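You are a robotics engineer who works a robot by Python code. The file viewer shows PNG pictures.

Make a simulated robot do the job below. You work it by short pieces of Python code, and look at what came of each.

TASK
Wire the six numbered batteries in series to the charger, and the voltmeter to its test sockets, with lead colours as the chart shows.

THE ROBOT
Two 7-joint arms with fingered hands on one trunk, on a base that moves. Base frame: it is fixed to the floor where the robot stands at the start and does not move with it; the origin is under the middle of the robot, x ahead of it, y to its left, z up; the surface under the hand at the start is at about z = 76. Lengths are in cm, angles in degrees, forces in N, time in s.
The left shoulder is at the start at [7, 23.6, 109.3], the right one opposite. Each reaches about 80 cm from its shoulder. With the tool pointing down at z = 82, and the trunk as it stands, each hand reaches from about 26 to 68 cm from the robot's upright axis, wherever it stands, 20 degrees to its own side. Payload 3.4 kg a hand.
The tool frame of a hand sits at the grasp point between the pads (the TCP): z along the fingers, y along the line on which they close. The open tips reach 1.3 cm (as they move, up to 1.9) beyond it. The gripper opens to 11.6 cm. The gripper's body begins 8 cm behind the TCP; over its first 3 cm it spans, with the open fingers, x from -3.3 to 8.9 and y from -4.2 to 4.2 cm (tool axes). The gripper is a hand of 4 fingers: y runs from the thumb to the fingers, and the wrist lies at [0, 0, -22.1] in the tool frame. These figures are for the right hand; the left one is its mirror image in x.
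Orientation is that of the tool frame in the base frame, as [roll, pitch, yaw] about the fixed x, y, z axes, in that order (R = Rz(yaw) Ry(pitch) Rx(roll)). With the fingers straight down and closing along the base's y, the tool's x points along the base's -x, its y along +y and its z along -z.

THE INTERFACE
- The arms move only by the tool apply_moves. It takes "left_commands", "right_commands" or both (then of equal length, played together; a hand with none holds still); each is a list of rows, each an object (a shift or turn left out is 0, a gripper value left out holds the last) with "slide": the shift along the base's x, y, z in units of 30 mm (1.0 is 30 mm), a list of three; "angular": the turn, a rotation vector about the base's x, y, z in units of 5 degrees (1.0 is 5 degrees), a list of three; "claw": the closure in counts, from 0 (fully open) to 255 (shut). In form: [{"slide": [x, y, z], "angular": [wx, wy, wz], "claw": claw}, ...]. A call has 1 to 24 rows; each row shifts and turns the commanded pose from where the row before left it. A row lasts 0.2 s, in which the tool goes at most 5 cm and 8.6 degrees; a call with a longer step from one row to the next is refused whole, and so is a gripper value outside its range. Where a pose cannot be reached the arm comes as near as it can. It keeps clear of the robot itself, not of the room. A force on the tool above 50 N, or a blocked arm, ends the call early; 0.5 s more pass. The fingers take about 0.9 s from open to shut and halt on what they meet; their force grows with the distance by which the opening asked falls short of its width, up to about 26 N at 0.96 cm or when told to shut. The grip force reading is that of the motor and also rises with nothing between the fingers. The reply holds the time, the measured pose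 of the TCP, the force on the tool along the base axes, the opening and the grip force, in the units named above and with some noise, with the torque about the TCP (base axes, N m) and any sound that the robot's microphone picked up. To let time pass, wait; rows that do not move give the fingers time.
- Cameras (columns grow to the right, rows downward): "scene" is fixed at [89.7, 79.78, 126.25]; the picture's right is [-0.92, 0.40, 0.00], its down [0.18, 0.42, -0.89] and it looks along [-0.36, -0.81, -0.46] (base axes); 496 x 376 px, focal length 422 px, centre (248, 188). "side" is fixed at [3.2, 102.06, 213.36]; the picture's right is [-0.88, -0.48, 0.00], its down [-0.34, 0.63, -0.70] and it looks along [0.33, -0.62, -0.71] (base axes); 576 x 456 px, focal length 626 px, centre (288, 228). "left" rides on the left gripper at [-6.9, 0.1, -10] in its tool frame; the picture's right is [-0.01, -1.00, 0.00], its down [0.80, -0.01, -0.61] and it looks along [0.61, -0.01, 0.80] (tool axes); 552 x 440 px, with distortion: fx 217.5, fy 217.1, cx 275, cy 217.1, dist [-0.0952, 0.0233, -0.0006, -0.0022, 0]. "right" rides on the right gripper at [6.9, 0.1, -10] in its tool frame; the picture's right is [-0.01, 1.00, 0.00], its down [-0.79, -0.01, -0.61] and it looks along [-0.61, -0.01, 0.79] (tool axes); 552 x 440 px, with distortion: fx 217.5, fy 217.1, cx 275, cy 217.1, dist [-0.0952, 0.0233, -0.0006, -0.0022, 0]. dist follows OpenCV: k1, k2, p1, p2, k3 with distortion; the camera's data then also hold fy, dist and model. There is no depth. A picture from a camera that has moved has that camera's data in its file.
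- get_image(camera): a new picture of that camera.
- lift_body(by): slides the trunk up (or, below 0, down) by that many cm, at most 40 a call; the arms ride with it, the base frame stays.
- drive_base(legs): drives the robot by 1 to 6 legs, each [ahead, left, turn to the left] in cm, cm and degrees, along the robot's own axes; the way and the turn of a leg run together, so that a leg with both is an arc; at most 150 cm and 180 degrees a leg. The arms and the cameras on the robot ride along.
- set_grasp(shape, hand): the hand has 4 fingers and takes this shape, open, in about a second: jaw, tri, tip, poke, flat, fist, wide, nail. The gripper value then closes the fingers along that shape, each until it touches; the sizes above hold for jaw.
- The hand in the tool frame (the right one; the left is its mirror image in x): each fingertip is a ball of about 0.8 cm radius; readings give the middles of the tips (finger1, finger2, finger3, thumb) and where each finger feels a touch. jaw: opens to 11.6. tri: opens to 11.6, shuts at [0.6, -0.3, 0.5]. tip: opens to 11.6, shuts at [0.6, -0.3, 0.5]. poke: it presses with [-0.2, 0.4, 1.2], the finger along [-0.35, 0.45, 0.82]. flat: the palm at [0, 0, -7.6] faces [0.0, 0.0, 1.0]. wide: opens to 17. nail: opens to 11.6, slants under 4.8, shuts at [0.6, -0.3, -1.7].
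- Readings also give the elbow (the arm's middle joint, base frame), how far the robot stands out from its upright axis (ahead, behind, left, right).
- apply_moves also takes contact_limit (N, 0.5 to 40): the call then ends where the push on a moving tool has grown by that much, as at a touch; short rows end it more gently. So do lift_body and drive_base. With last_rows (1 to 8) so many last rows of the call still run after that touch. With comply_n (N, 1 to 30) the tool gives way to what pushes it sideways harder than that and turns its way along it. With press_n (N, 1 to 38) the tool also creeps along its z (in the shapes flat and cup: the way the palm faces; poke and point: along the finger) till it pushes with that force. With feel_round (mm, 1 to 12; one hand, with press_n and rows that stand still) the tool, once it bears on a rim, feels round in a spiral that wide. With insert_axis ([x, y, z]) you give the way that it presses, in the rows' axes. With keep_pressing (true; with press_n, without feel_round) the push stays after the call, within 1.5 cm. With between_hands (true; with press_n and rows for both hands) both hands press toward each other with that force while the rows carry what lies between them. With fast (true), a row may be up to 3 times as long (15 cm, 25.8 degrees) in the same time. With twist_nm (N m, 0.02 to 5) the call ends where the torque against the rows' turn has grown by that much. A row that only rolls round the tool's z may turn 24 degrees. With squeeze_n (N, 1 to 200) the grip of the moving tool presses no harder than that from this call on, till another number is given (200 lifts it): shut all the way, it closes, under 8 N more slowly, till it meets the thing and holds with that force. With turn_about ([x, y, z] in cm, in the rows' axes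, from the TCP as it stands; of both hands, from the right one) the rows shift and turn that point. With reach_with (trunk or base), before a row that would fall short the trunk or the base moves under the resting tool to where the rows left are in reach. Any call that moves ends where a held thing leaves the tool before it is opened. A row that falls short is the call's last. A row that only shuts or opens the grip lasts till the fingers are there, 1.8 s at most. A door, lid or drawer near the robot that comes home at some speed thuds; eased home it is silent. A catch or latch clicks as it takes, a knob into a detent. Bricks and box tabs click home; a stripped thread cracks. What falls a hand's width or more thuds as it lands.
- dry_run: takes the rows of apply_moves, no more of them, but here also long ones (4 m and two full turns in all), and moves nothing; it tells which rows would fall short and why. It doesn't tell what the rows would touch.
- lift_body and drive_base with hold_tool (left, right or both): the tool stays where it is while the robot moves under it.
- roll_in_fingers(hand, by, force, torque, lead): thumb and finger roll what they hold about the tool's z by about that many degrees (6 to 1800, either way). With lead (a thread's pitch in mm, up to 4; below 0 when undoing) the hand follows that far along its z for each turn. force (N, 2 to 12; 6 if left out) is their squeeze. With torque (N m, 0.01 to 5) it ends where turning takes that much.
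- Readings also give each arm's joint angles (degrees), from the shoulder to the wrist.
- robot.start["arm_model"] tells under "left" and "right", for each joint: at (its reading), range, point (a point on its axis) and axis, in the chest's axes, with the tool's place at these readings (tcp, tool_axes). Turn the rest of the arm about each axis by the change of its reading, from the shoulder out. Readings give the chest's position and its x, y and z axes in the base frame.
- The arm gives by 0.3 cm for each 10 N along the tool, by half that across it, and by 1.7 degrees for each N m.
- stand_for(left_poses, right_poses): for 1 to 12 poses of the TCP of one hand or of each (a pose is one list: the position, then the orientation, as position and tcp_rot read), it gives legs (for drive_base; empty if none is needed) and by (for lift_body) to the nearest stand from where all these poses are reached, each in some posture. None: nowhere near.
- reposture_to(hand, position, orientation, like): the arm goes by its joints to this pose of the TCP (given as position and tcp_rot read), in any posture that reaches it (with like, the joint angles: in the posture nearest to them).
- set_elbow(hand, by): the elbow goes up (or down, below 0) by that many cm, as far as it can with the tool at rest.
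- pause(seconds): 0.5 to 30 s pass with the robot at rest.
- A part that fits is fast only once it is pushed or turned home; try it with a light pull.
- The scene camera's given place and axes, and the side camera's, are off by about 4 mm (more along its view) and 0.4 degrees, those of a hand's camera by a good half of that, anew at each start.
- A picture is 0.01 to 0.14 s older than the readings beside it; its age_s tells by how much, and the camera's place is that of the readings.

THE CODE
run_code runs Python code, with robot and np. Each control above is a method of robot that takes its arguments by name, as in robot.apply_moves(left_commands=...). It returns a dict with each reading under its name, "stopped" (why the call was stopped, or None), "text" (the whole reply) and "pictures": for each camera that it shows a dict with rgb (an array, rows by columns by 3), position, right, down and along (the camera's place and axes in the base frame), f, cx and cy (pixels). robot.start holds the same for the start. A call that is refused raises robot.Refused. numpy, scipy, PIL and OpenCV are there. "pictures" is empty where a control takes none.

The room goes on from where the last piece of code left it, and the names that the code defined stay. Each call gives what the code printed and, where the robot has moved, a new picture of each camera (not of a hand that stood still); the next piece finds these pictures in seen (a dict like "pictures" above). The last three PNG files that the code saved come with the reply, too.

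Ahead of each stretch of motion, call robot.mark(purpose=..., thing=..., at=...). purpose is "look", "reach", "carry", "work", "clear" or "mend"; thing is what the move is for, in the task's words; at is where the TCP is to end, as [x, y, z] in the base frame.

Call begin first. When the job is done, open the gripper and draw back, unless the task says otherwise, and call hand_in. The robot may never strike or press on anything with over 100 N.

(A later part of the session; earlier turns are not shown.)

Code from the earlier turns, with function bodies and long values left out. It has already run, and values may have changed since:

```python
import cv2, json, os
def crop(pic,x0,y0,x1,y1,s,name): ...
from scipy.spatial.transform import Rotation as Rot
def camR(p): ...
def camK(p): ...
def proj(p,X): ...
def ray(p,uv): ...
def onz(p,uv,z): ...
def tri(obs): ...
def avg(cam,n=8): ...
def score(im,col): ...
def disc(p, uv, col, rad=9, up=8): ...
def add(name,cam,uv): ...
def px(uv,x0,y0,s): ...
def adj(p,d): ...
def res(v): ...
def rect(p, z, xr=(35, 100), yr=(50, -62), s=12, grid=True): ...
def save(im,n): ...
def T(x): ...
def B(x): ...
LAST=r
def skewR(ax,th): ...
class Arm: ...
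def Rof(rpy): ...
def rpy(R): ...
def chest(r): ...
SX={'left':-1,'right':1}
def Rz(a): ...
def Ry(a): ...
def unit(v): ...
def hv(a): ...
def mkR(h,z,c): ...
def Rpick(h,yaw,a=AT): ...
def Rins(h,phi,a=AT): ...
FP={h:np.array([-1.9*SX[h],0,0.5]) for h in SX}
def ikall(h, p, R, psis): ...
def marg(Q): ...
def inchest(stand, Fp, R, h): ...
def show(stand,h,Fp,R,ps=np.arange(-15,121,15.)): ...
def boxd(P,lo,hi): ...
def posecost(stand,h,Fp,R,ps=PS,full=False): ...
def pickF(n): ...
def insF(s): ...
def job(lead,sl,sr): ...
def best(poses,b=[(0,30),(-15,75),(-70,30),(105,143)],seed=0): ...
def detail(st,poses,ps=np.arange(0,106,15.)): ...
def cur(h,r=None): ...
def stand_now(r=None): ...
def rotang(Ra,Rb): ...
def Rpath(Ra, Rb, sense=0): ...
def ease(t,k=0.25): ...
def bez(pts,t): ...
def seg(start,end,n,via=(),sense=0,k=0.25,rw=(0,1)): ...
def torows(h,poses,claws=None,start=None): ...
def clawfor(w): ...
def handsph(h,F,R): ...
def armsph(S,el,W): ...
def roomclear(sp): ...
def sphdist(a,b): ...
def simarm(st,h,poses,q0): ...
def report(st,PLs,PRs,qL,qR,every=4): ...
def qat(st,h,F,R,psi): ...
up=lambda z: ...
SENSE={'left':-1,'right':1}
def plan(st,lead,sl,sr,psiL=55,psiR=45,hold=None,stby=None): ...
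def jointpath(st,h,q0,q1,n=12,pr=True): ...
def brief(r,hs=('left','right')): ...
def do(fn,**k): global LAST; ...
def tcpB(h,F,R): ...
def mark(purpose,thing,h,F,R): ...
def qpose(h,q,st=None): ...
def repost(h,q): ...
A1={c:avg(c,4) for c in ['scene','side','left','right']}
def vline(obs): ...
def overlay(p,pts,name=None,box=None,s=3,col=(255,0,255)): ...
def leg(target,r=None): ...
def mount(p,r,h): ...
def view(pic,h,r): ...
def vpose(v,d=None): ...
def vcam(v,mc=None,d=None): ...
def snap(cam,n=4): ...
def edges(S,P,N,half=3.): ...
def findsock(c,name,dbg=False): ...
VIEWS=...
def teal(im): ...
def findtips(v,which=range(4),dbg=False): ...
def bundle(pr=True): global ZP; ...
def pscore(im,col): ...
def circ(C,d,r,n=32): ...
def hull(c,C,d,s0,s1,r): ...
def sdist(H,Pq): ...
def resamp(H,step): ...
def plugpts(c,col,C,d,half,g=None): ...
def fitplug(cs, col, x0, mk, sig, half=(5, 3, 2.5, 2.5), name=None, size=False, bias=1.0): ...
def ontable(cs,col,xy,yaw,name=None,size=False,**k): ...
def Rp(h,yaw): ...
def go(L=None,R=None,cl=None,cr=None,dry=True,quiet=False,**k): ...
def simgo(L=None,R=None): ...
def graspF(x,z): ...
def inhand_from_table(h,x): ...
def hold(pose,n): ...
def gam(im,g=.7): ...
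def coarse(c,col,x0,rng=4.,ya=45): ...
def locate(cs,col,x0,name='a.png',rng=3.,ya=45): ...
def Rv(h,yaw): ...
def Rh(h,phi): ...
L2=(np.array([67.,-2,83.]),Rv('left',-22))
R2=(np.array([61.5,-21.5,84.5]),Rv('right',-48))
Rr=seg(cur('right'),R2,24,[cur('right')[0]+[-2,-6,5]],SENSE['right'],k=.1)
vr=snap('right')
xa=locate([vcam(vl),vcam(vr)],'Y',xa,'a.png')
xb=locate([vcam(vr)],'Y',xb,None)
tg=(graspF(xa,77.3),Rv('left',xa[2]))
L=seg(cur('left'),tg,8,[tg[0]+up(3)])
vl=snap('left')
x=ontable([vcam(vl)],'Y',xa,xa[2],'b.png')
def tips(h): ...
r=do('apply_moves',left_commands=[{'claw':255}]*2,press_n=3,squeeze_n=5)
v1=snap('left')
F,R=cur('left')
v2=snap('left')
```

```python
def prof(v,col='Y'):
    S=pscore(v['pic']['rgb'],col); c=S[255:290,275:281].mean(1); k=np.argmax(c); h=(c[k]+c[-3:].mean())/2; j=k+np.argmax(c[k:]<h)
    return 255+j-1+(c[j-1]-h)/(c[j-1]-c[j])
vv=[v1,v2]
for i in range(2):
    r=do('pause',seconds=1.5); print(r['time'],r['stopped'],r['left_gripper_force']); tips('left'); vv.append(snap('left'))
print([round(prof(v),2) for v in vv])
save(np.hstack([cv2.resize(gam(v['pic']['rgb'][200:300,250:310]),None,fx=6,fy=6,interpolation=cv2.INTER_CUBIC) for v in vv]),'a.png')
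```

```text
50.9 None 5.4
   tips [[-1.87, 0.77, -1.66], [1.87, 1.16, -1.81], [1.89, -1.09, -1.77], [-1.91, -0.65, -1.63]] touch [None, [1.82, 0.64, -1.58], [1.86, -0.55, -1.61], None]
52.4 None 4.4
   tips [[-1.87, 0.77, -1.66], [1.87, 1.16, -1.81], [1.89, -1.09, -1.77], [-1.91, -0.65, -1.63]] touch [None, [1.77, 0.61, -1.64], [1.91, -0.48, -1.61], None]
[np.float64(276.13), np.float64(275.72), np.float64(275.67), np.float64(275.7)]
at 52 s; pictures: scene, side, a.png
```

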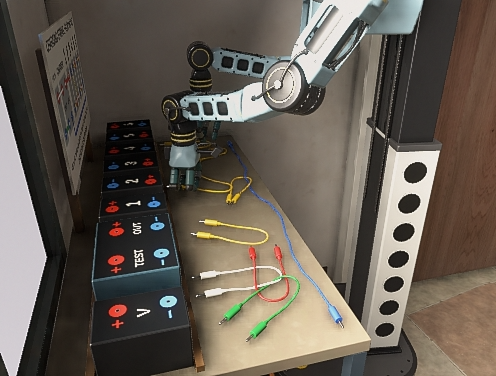

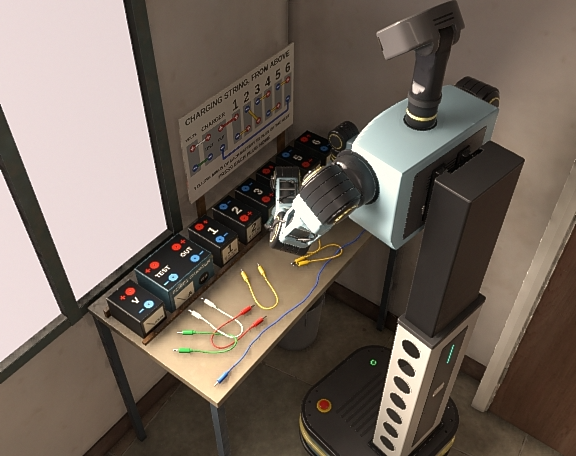

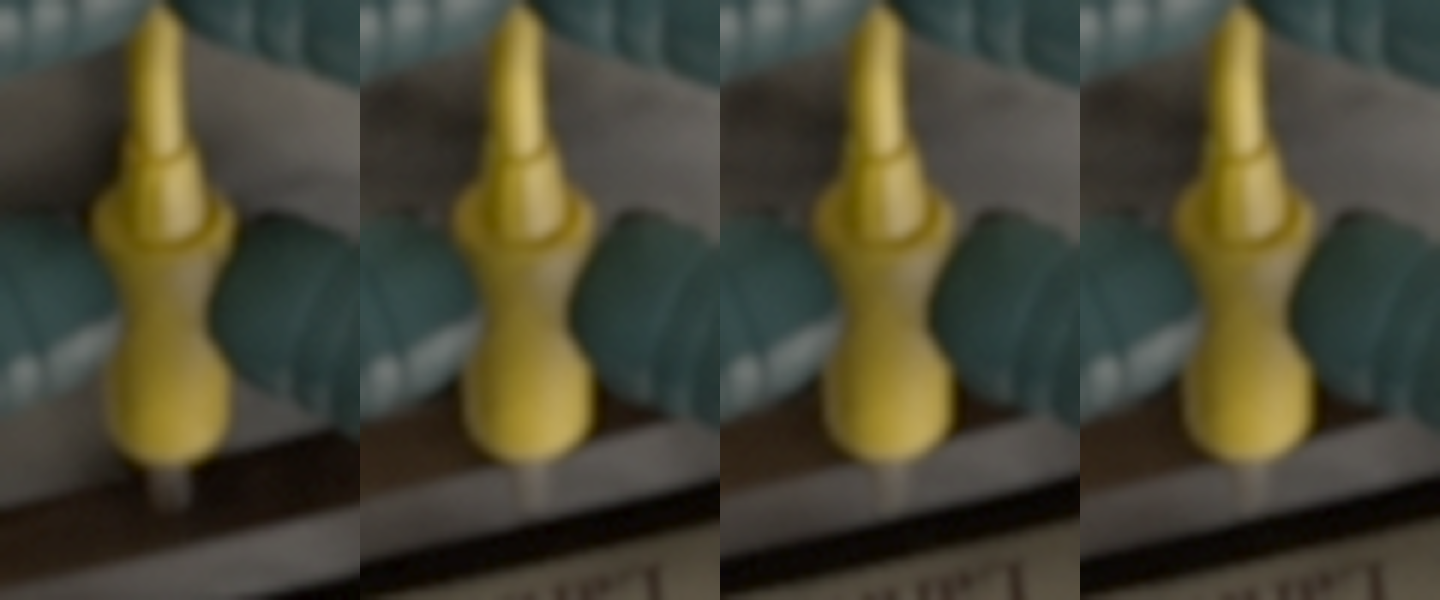

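```python
VREF={'left':vv[-1]}
mark('reach','yellow lead','right',graspF(xb,81.5),Rv('right',-56))
do('set_grasp',shape='nail',hand='right'); FP['right']=np.array([-1.9,0,-1.8])
WO=2.6
F,R=cur('left')
L2=(np.array([67.5,.8,82.]),R); R2=(graspF(xb,81.5)+[-.5,0,0],Rv('right',-58))
L=seg((F,R),L2,7,[F+up(3.5)]); Rr=hold(cur('right'),2)+seg(cur('right'),R2,8,[R2[0]+up(3)])
simgo(L,Rr)
go(L,Rr,None,clawfor(WO)); tips('left'); tips('right')
vl=snap('left'); vr=snap('right'); print(prof(vl))
xb=locate([vcam(vr)],'Y',xb,'a.png'); print(xb)
```

```text
L q [ 19  10 -45  82  20 -90 -59] psi 37..37 margin 21 jump 4 el [ 47  25 105] arm {} hand {'table': 1.8, 'boxes': 1.7, 'rail': 2.3}
R q [  1 -17 -12  85 -16 -90 -29] psi -6..-9 margin 5 jump 3 el [ 32 -15 105] arm {} hand {}
   between arms 1.5
t 55.8 stopped: None stand [ 24.69   2.13 -10.34 130.54]
  left F [67.28  0.92 81.97] z [-0.    0.01 -1.  ] w 0.01 g 4.7 f [-0.47 -0.27 -0.2 ] q [ 19  11 -46  84  21 -90 -58] el [ 46.7  25.4 105.6]
  right F [ 63.2  -13.9   81.41] z [ 0.  0. -1.] w 2.53 g 0.0 f [-0.68 -0.91  1.  ] q [  3  -9 -20  86  -7 -92 -22] el [ 32.  -18.1 103.9]
    left_touch : [None, [1.74, 0.59, -1.62], [1.88, -0.51, -1.62], None]
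   tips [[-1.87, 0.77, -1.66], [1.87, 1.16, -1.81], [1.89, -1.09, -1.77], [-1.92, -0.47, -1.6]] touch [None, [1.74, 0.59, -1.62], [1.88, -0.51, -1.62], None]
   tips [[1.91, 2.11, -1.7], [-1.95, 2.11, -1.73], [-1.9, -2.1, -1.74], [1.89, -2.07, -1.67]] touch None
275.64625373692076
fit [ 63.29 -11.03 -55.45] bias -0.44 n [53] rms 0.15 
[ 63.29 -11.03 -55.45]
at 56 s; pictures: scene, right, left, side, a.png
```

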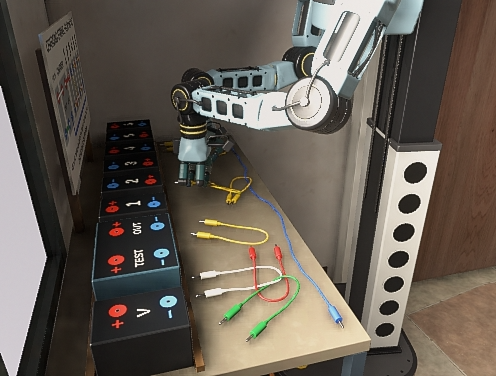

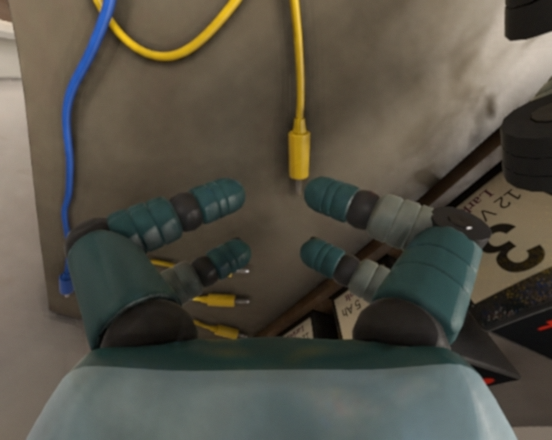

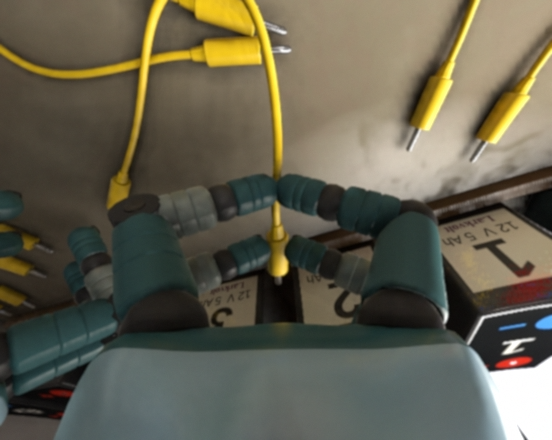

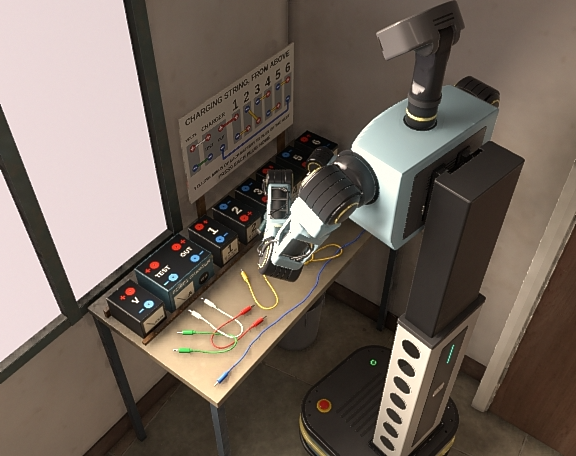

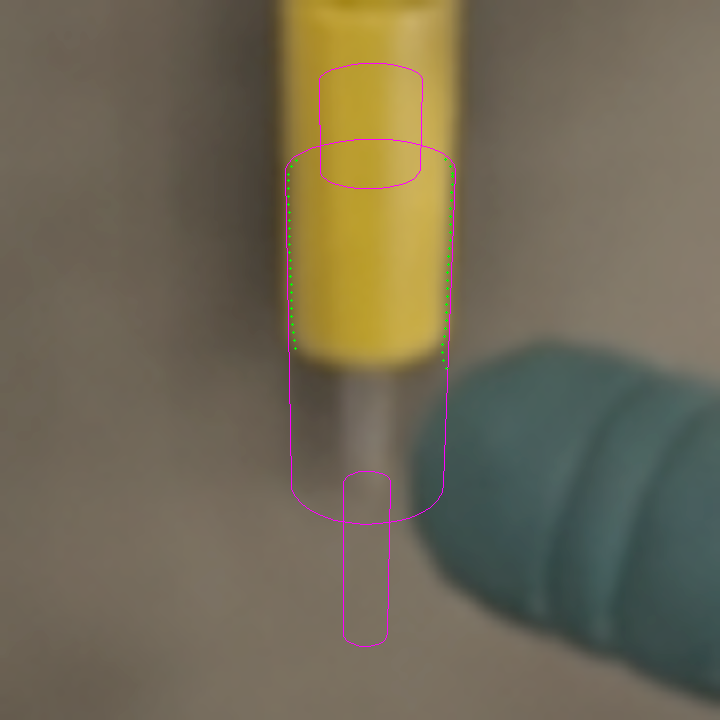

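```python
xb=locate([vcam(vr)],'Y',xb,'a.png'); print(xb)
def lean(h,R,ang):
    d=-SX[h]*R[:,0]; return Rot.from_rotvec(d*np.radians(ang*SX[h])).as_matrix()@R
F,R=cur('left')
tg=(graspF(xb,77.0),Rv('right',xb[2]))
for a in(0,25,35,45): print(a,round(sphdist(handsph('left',F,lean('left',R,a)),handsph('right',*tg)),1))
L=seg((F,R),(F,lean('left',R,35)),6)
Rr=hold(cur('right'),2)+seg(cur('right'),(tg[0]+up(.3),tg[1]),7,[tg[0]+up(4)])
simgo(L,Rr)
print(robot.dry_run(left_commands=torows('left',L+[L[-1]]*3),right_commands=torows('right',Rr))['text'])
```

```text
fit [ 62.49  -9.86 -55.56] bias -0.46 n [120] rms 0.15 
[ 62.49  -9.86 -55.56]
0 -0.4
25 1.0
35 1.8
45 2.7
L q [ 12  15 -28  78  54 -78 -84] psi 38..29 margin 26 jump 7 el [ 45  28 105] arm {} hand {}
R q [  4 -12 -24  74  -9 -83 -18] psi 3..3 margin 11 jump 2 el [ 33 -16 104] arm {} hand {'table': 0.4}
   between arms 1.8
every row is in reach
left fingertips at the last pose, as now bent (base frame): [[63.1, -7.7, 82.3], [66.3, -9.8, 82.7], [67.2, -8.1, 81.3], [63.6, -6.8, 81.5]]
right fingertips at the last pose, as now bent (base frame): [[60.2, -13.8, 77.4], [61.9, -17.2, 77.4], [58.2, -19.0, 77.4], [56.5, -15.6, 77.4]]
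at 56 s; pictures: scene, side, a.png
```

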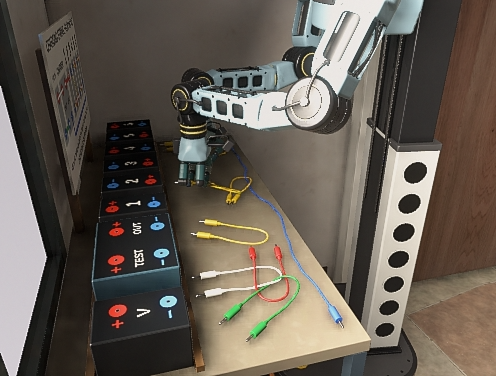

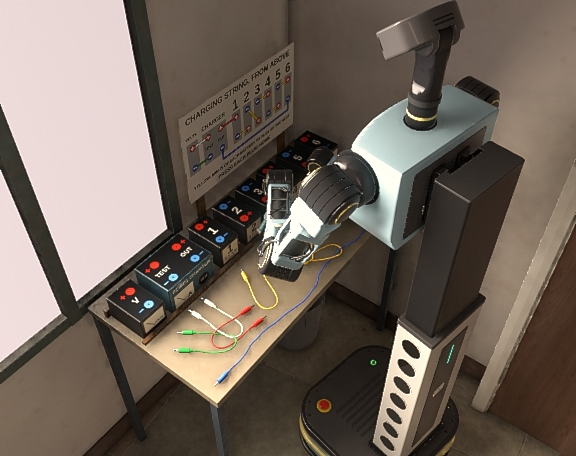

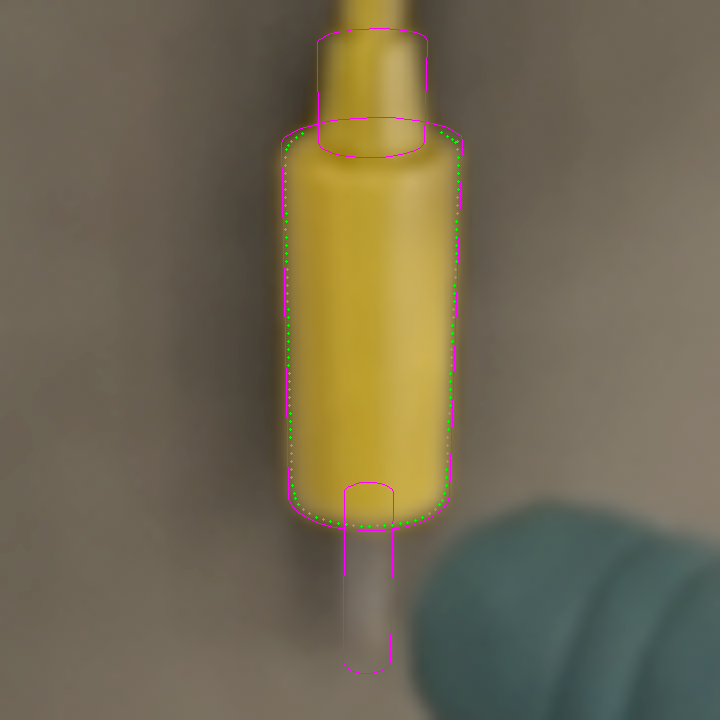

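```python
Rr=hold(cur('right'),2)+seg(cur('right'),(tg[0]+up(2.3),tg[1]),5,[tg[0]+up(4)])
mark('reach','yellow lead','right',*tg)
go(L,Rr); tips('left')
vl=snap('left'); vr=snap('right'); print(prof(vl))
xb=locate([vcam(vr)],'Y',xb,'a.png'); print(xb)
```

```text
t 57.7 stopped: None stand [ 24.71   2.15 -10.34 130.6 ]
  left F [67.44  0.93 81.95] z [-0.21 -0.53 -0.82] w 0.01 g 5.4 f [0.  0.  0.4] q [ 12  16 -29  79  54 -77 -83] el [ 44.5  28.7 105. ]
  right F [61.96 -9.28 79.51] z [-0. -0. -1.] w 2.53 g 0.1 f [ 0.07  0.92 -0.3 ] q [  5  -6 -32  80  -3 -88 -12] el [ 32.5 -19.  104. ]
    left_touch : [None, [1.4, 0.41, -1.15], [1.42, -0.49, -1.15], None]
   tips [[-1.87, 0.77, -1.66], [1.92, 0.87, -1.97], [1.94, -0.78, -2.0], [-1.92, -0.47, -1.6]] touch [None, [1.4, 0.41, -1.15], [1.42, -0.49, -1.15], None]
260.0192197360872
fit [ 62.29  -9.84 -52.26] bias -0.50 n [101] rms 0.16 
[ 62.29  -9.84 -52.26]
at 58 s; pictures: scene, right, left, side, a.png
```

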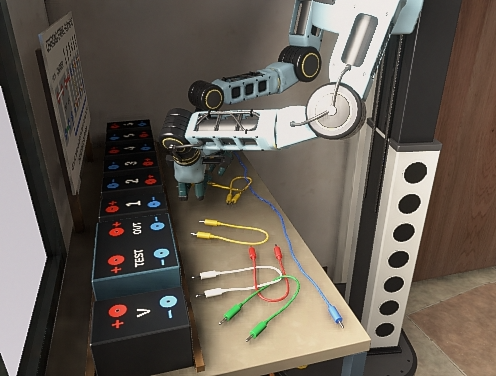

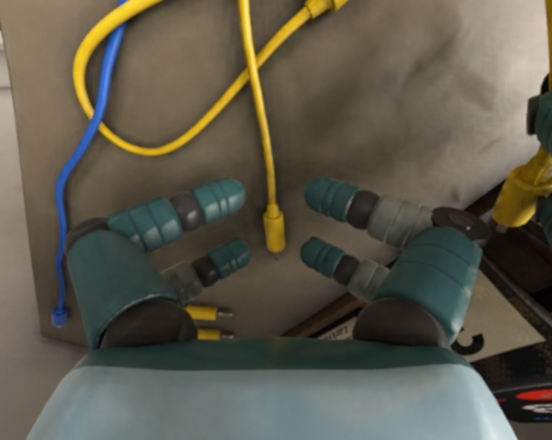

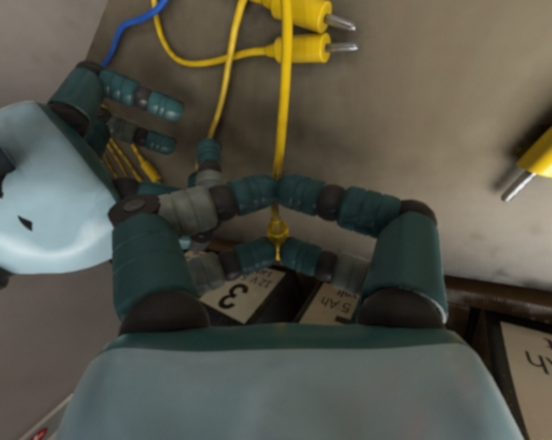

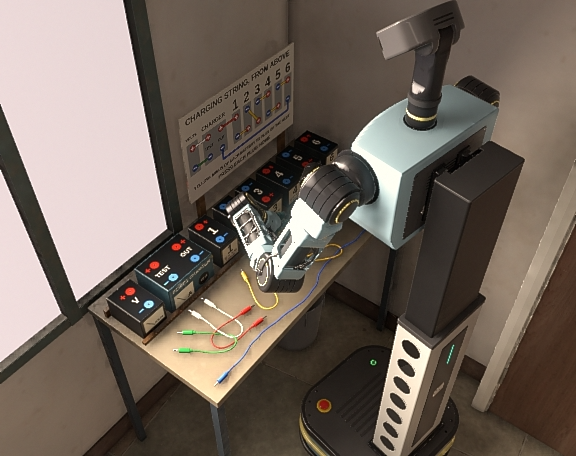

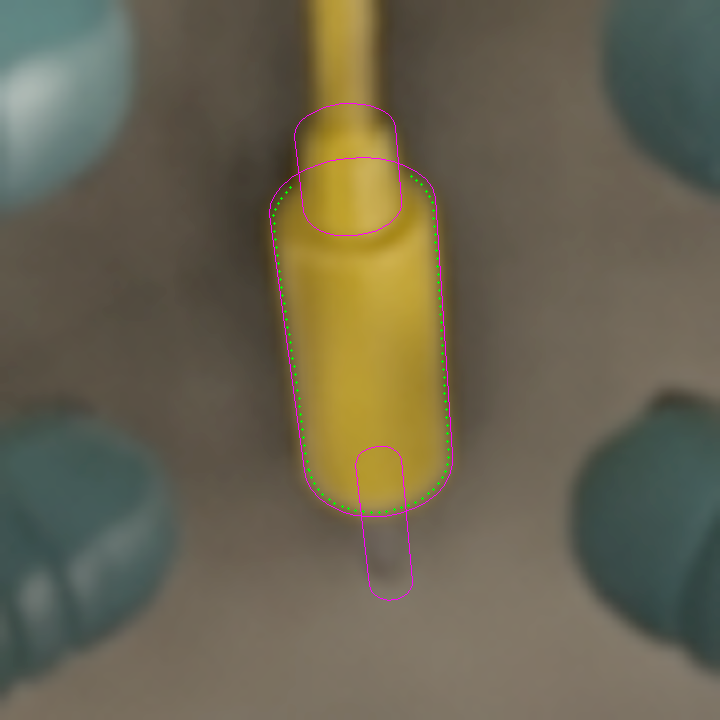

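```python
crop(gam(vr['pic']['rgb']),462,70,552,260,7,'a.png')
crop(gam(vl['pic']['rgb']),170,130,340,290,8,'b.png')
crop(gam(A1['right']['rgb']),0,265,100,365,10,'c.png')
print(LAST['text'])
cs=[vcam(VIEWS[8]),vcam(VIEWS[6]),vcam(VIEWS[3])]
x=fitplug(cs,'Y',[64.65,-27.35,27.8,76.66],lambda x:(np.array([x[0],x[1],x[3]]),hv(x[2])),np.array([1,1,15.,1]))
```

```text
time: 57.7
left_position: [64.71, -8.76, 80.48]
left_tcp_rot: [145.3, 0.2, -29.4]
left_ft_force: [0.0, 0.0, 0.4]
left_wrist_torque: [-0.04, 0.02, 0.05]
left_width: 0.01
left_gripper_force: 5.4
left_shape: nail
left_fingertips: [[-1.87, 0.77, -1.66], [1.92, 0.87, -1.97], [1.94, -0.78, -2.0], [-1.92, -0.47, -1.6]]
left_touch: [-, [1.4, 0.41, -1.15], [1.42, -0.49, -1.15], -]
left_joint angles: [12.3, 15.6, -29.0, 79.1, 54.2, -76.8, -82.7]
left_elbow: [48.16, 21.99, 105.01]
right_position: [59.14, -16.42, 77.7]
right_tcp_rot: [-179.8, 0.2, 115.8]
right_ft_force: [0.2, 0.9, -0.3]
right_wrist_torque: [-0.01, 0.0, 0.04]
right_width: 2.53
right_gripper_force: 0.1
right_shape: nail
right_fingertips: [[1.91, 2.11, -1.7], [-1.95, 2.11, -1.73], [-1.9, -2.1, -1.74], [1.89, -2.07, -1.67]]
right_joint angles: [5.1, -6.5, -31.5, 80.0, -3.2, -87.9, -12.4]
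right_elbow: [29.4, -23.5, 103.97]
left joints allow a turn about the tool's z of: [90.0, -170.0]
right joints allow a turn about the tool's z of: [10.0, -200.0]
trunk travel left (down, up): [-81.2, 12.8]
robot x, y, heading: [24.65, -1.49, -18.8]
stands out: [47.6, 26.3, 36.8, 29.4]
chest position: [24.76, -1.44, 130.6]
chest axes: [[0.9476, -0.3195, -0.002], [0.3195, 0.9476, -0.0003], [0.002, -0.0003, 1.0]]
fit [ 64.65 -27.34  27.89  76.73] bias -0.38 n [85, 50, 34] rms 0.13
at 58 s; pictures: a.png, b.png, c.png
```

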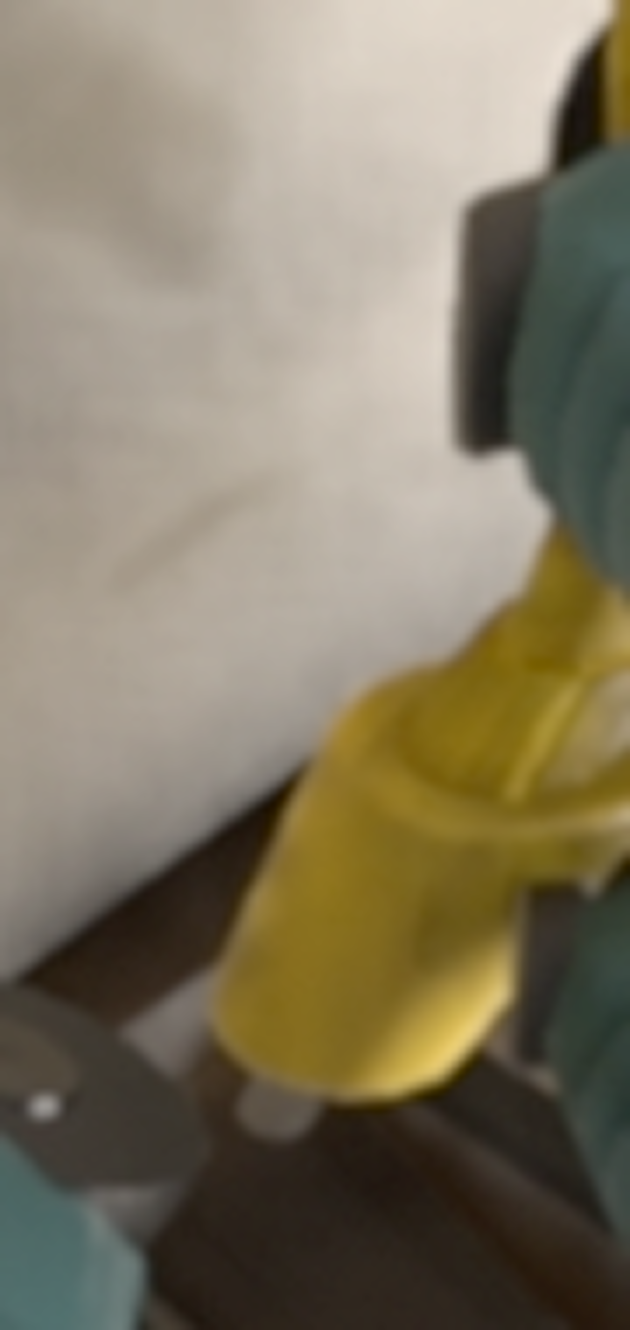

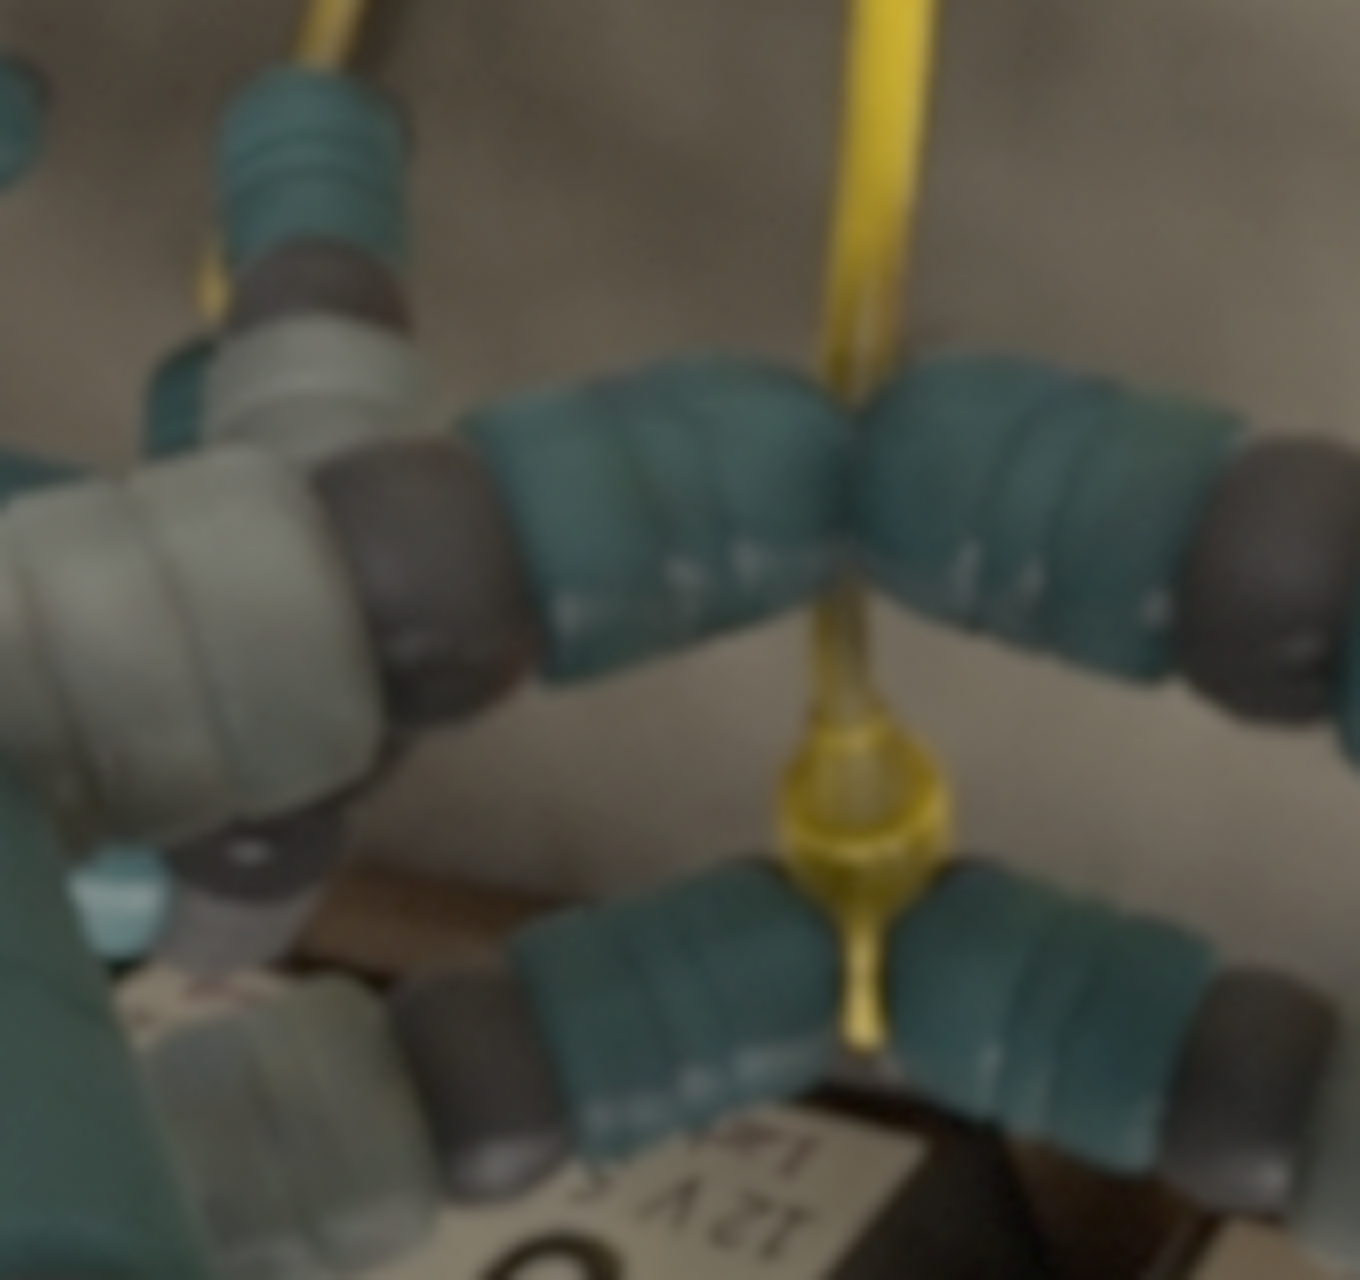

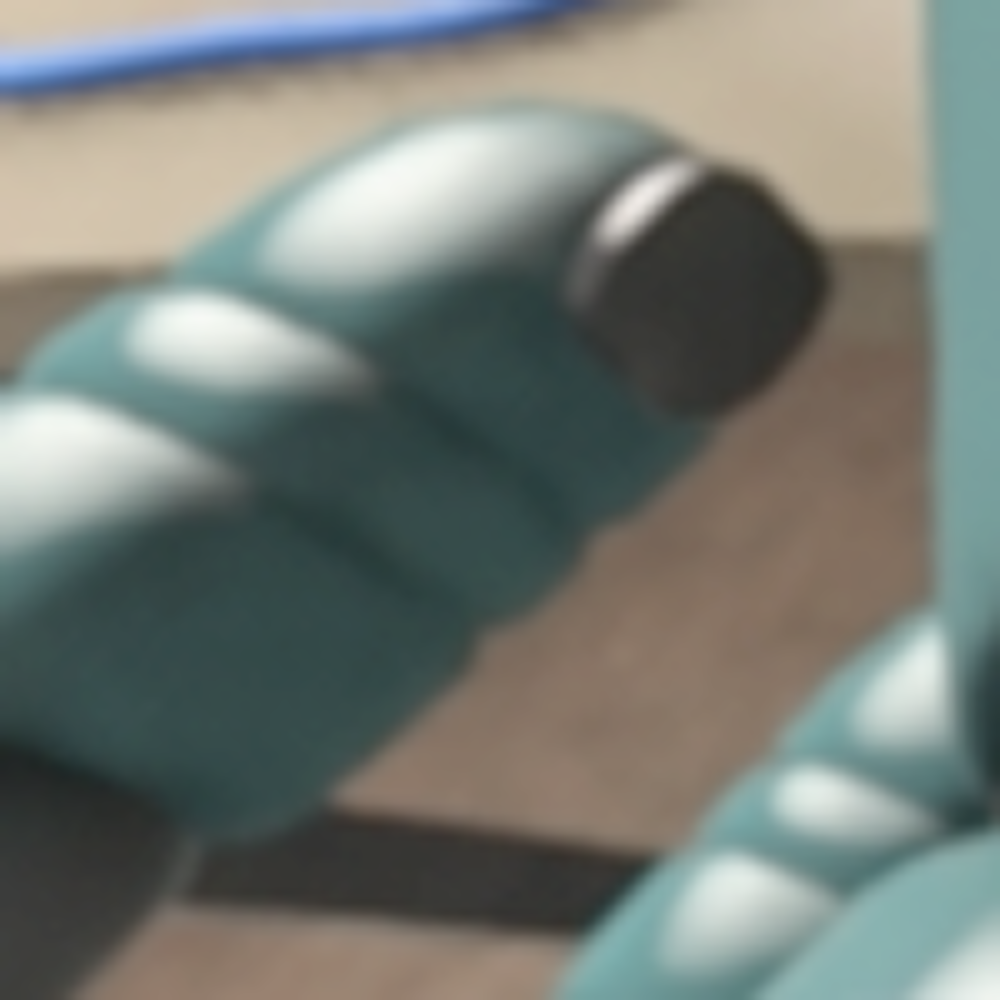

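```python
ZPL=76.70
xb=ontable([vcam(vr)],'Y',xb,xb[2])
F,R=cur('left'); L2=(np.array([66.8,2.5,79.0]),R)
tg=(graspF(xb,77.2),Rv('right',xb[2]))
L=seg((F,R),L2,5); Rr=seg(cur('right'),tg,5,[tg[0]+up(1.5)])
simgo(L,Rr)
mark('mend','yellow lead','left',*L2)
go(L,None); tips('left')
go(None,None,clawfor(WO),None)
vl=snap('left'); vr=snap('right')
xb=locate([vcam(vr)],'Y',xb,'a.png'); print(xb)
```

```text
fit [ 62.27  -9.81 -52.28] bias -0.52 n [101] rms 0.17 
L q [ 11  15 -28  74  55 -74 -88] psi 30..30 margin 38 jump 1 el [ 44  29 105] arm {} hand {'table': 1.0, 'boxes': 2.8, 'rail': 2.4}
R q [  6  -6 -31  75  -2 -83 -16] psi 12..12 margin 16 jump 1 el [ 33 -19 104] arm {} hand {'table': 0.4}
   between arms 1.9
t 59.1 stopped: None stand [ 24.69   2.12 -10.34 130.57]
  left F [66.77  2.48 79.04] z [-0.21 -0.53 -0.82] w 0.01 g 5.0 f [-0.06  0.4   0.3 ] q [ 11  16 -29  75  55 -73 -87] el [ 43.8  28.8 104.8]
   tips [[-1.87, 0.77, -1.66], [1.92, 0.87, -1.97], [1.94, -0.78, -2.0], [-1.92, -0.47, -1.6]] touch None
t 60.0 stopped: None stand [ 24.69   2.12 -10.34 130.57]
  left F [66.77  2.47 79.04] z [-0.21 -0.53 -0.82] w 2.52 g 0.1 f [-0.06  0.14  0.09] q [ 11  16 -29  75  55 -73 -87] el [ 43.8  28.8 104.8]
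fit [ 62.48  -9.44 -52.23] bias -0.47 n [102] rms 0.14 
[ 62.48  -9.44 -52.23]
at 60 s; pictures: scene, left, side, a.png
```

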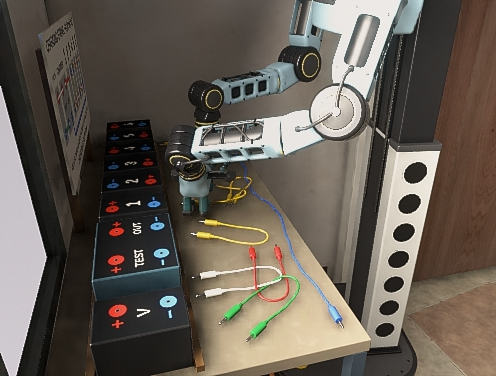

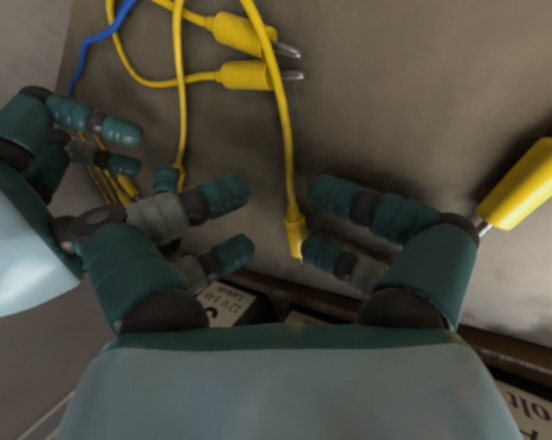

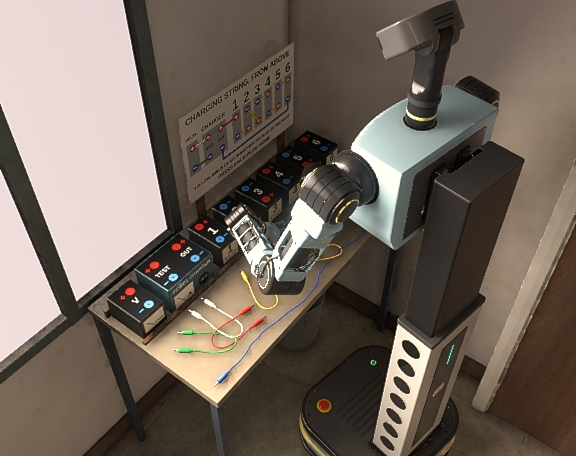

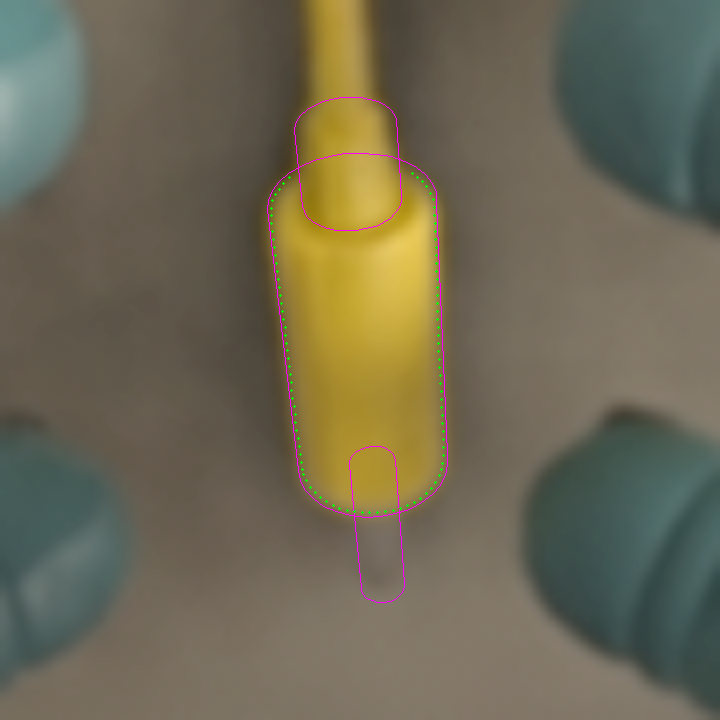

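```python
tg=(graspF(xb,77.1),Rv('right',xb[2]))
mark('reach','yellow lead','right',*tg)
Rr=seg(cur('right'),tg,4,[tg[0]+up(1.5)]); simgo(None,Rr); go(None,Rr)
r=do('apply_moves',right_commands=[{'claw':255}]*2,press_n=3,squeeze_n=25); brief(r,['right']); tips('right')
vv=[snap('right')]
F,R=cur('right')
go(None,[(F+up(.6),R),(F+up(1.3),R)]); tips('right'); vv.append(snap('right'))
r=do('pause',seconds=1.5); brief(r); tips('right'); vv.append(snap('right'))
print([round(prof(v),2) for v in vv])
def strip(vv,name='a.png',box=(245,200,315,305),s=6): save(np.hstack([cv2.resize(gam(v['pic']['rgb'][box[1]:box[3],box[0]:box[2]]),None,fx=s,fy=s,interpolation=cv2.INTER_CUBIC) for v in vv]),name)
strip(vv)
```

```text
L q [ 11  16 -29  74  56 -73 -88] psi 31..31 margin 39 jump 0 el [ 44  29 105] arm {} hand {'table': 1.0, 'boxes': 2.9, 'rail': 2.4}
R q [  7  -7 -31  73  -2 -83 -16] psi 12..12 margin 16 jump 2 el [ 33 -19 104] arm {} hand {'table': 0.2}
   between arms 1.8
t 61.4 stopped: None stand [ 24.68   2.11 -10.34 130.57]
  right F [62.05 -8.89 77.22] z [-0.  0. -1.] w 2.53 g 0.1 f [ 0.12 -0.79 -0.5 ] q [  6  -6 -32  74  -2 -83 -16] el [ 33.3 -18.7 103.9]
t 62.8 stopped: None stand [ 24.67   2.14 -10.34 130.58]
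  right F [62.06 -8.89 77.21] z [-0.    0.01 -1.  ] w 0.0 g 5.3 f [-0.3   0.03  0.89] q [  6  -6 -32  74  -2 -83 -16] el [ 33.3 -18.7 103.9]
    right_touch : [None, [-1.76, 0.57, -1.43], [-1.89, -0.57, -1.48], None]
   tips [[1.95, 0.73, -1.82], [-1.85, 1.12, -1.69], [-1.95, -1.1, -1.65], [1.95, -0.56, -1.8]] touch [None, [-1.76, 0.57, -1.43], [-1.89, -0.57, -1.48], None]
t 64.0 stopped: None stand [ 24.67   2.13 -10.34 130.57]
  right F [61.91 -8.88 78.44] z [-0.    0.01 -1.  ] w 0.0 g 5.1 f [ 0.15  0.33 -0.4 ] q [  6  -6 -32  78  -2 -86 -16] el [ 32.9 -18.9 104.1]
    right_touch : [None, [-1.95, 0.47, -1.52], [-1.85, -0.67, -1.41], None]
   tips [[1.95, 0.56, -1.76], [-1.82, 0.98, -1.7], [-1.95, -1.1, -1.65], [1.95, -0.56, -1.8]] touch [None, [-1.95, 0.47, -1.52], [-1.85, -0.67, -1.41], None]
t 65.5 stopped: None stand [ 24.69   2.12 -10.34 130.57]
  left F [66.77  2.47 79.04] z [-0.21 -0.53 -0.82] w 2.53 g 0.1 f [ 0.12 -0.16 -0.11] q [ 11  16 -29  75  55 -73 -87] el [ 43.8  28.8 104.8]
  right F [61.91 -8.87 78.46] z [-0.  0. -1.] w 0.0 g 10.6 f [-0.05  0.21 -0.15] q [  6  -6 -32  78  -2 -86 -16] el [ 32.9 -19.1 104.1]
   tips [[1.95, 0.56, -1.76], [-1.86, 0.67, -1.84], [-1.9, -0.65, -1.84], [1.94, -0.49, -1.76]] touch None
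[np.float64(278.58), np.float64(276.94), np.float64(281.13)]
at 65 s; pictures: scene, right, side, a.png
```

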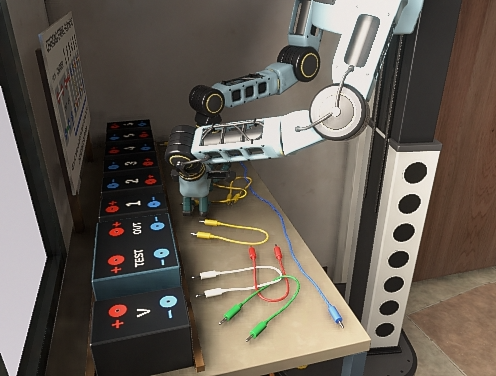

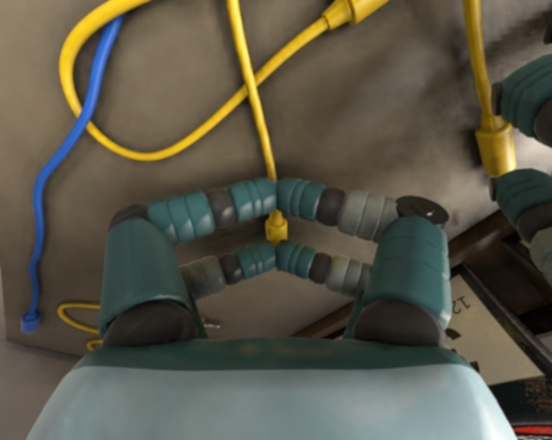

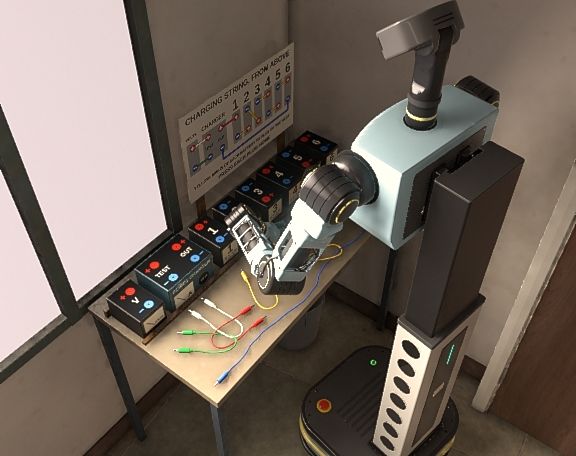

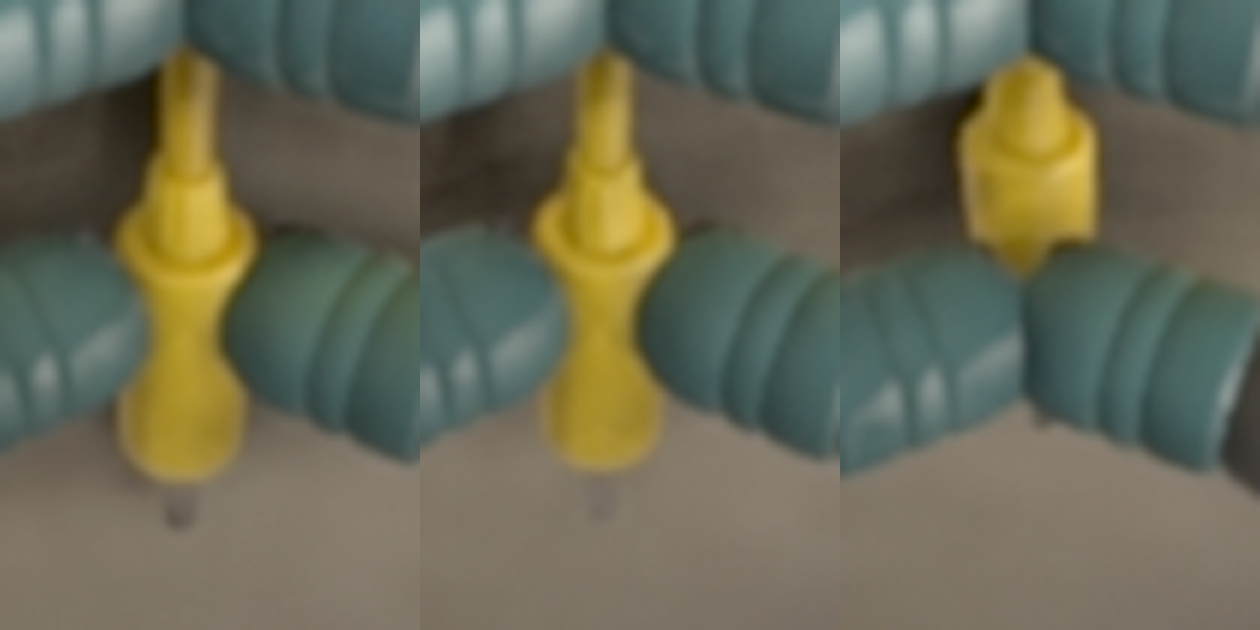

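```python
F,R=cur('left'); FR,RR=cur('right')
L2=(np.array([66.,3.,86.]),Rv('left',-22)); R2=(np.array([61.5,-15,85.]),Rv('right',-45))
L=seg((F,R),L2,8,[F+up(5)]); Rr=hold((FR,RR),2)+seg((FR,RR),R2,6,[FR+up(5)])
simgo(L,Rr)
mark('mend','yellow lead','left',*L2)
go(L,Rr,None,clawfor(WO))
do('set_grasp',shape='flat',hand='left'); print(LAST['left_width']); tips('left')
v1=snap('left'); s1=snap('scene')
crop(gam(v1['pic']['rgb']),100,80,450,360,3,'a.png'); crop(gam(s1['pic']['rgb']),140,110,260,230,8,'b.png')
```

```text
L q [ 15  15 -43  96  21 -97 -58] psi 31..37 margin 17 jump 6 el [ 45  28 105] arm {} hand {'table': 1.5, 'rail': 2.6}
R q [  3   3 -28  97   4 -99 -27] psi 13..16 margin 16 jump 4 el [ 31 -23 103] arm {} hand {'table': 1.6}
   between arms 1.7
t 67.6 stopped: None stand [ 24.68   2.07 -10.34 130.57]
  left F [66.08  2.81 85.85] z [-0. -0. -1.] w 2.53 g 0.0 f [0.1  0.72 0.8 ] q [ 17  17 -45  96  24 -96 -56] el [ 46.1  28.1 105.8]
  right F [ 61.44 -15.21  84.99] z [-0. -0. -1.] w 2.59 g 0.0 f [ 0.42 -0.14  0.5 ] q [  3   3 -29  98   4 -99 -26] el [ 31.  -23.3 103.3]
0.0
   tips [[-1.89, 2.94, 1.45], [1.85, 1.24, 1.34], [1.89, -1.08, 1.34], [-1.88, 1.97, 0.23]] touch None
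at 68 s; pictures: scene, right, left, side, a.png, b.png
```

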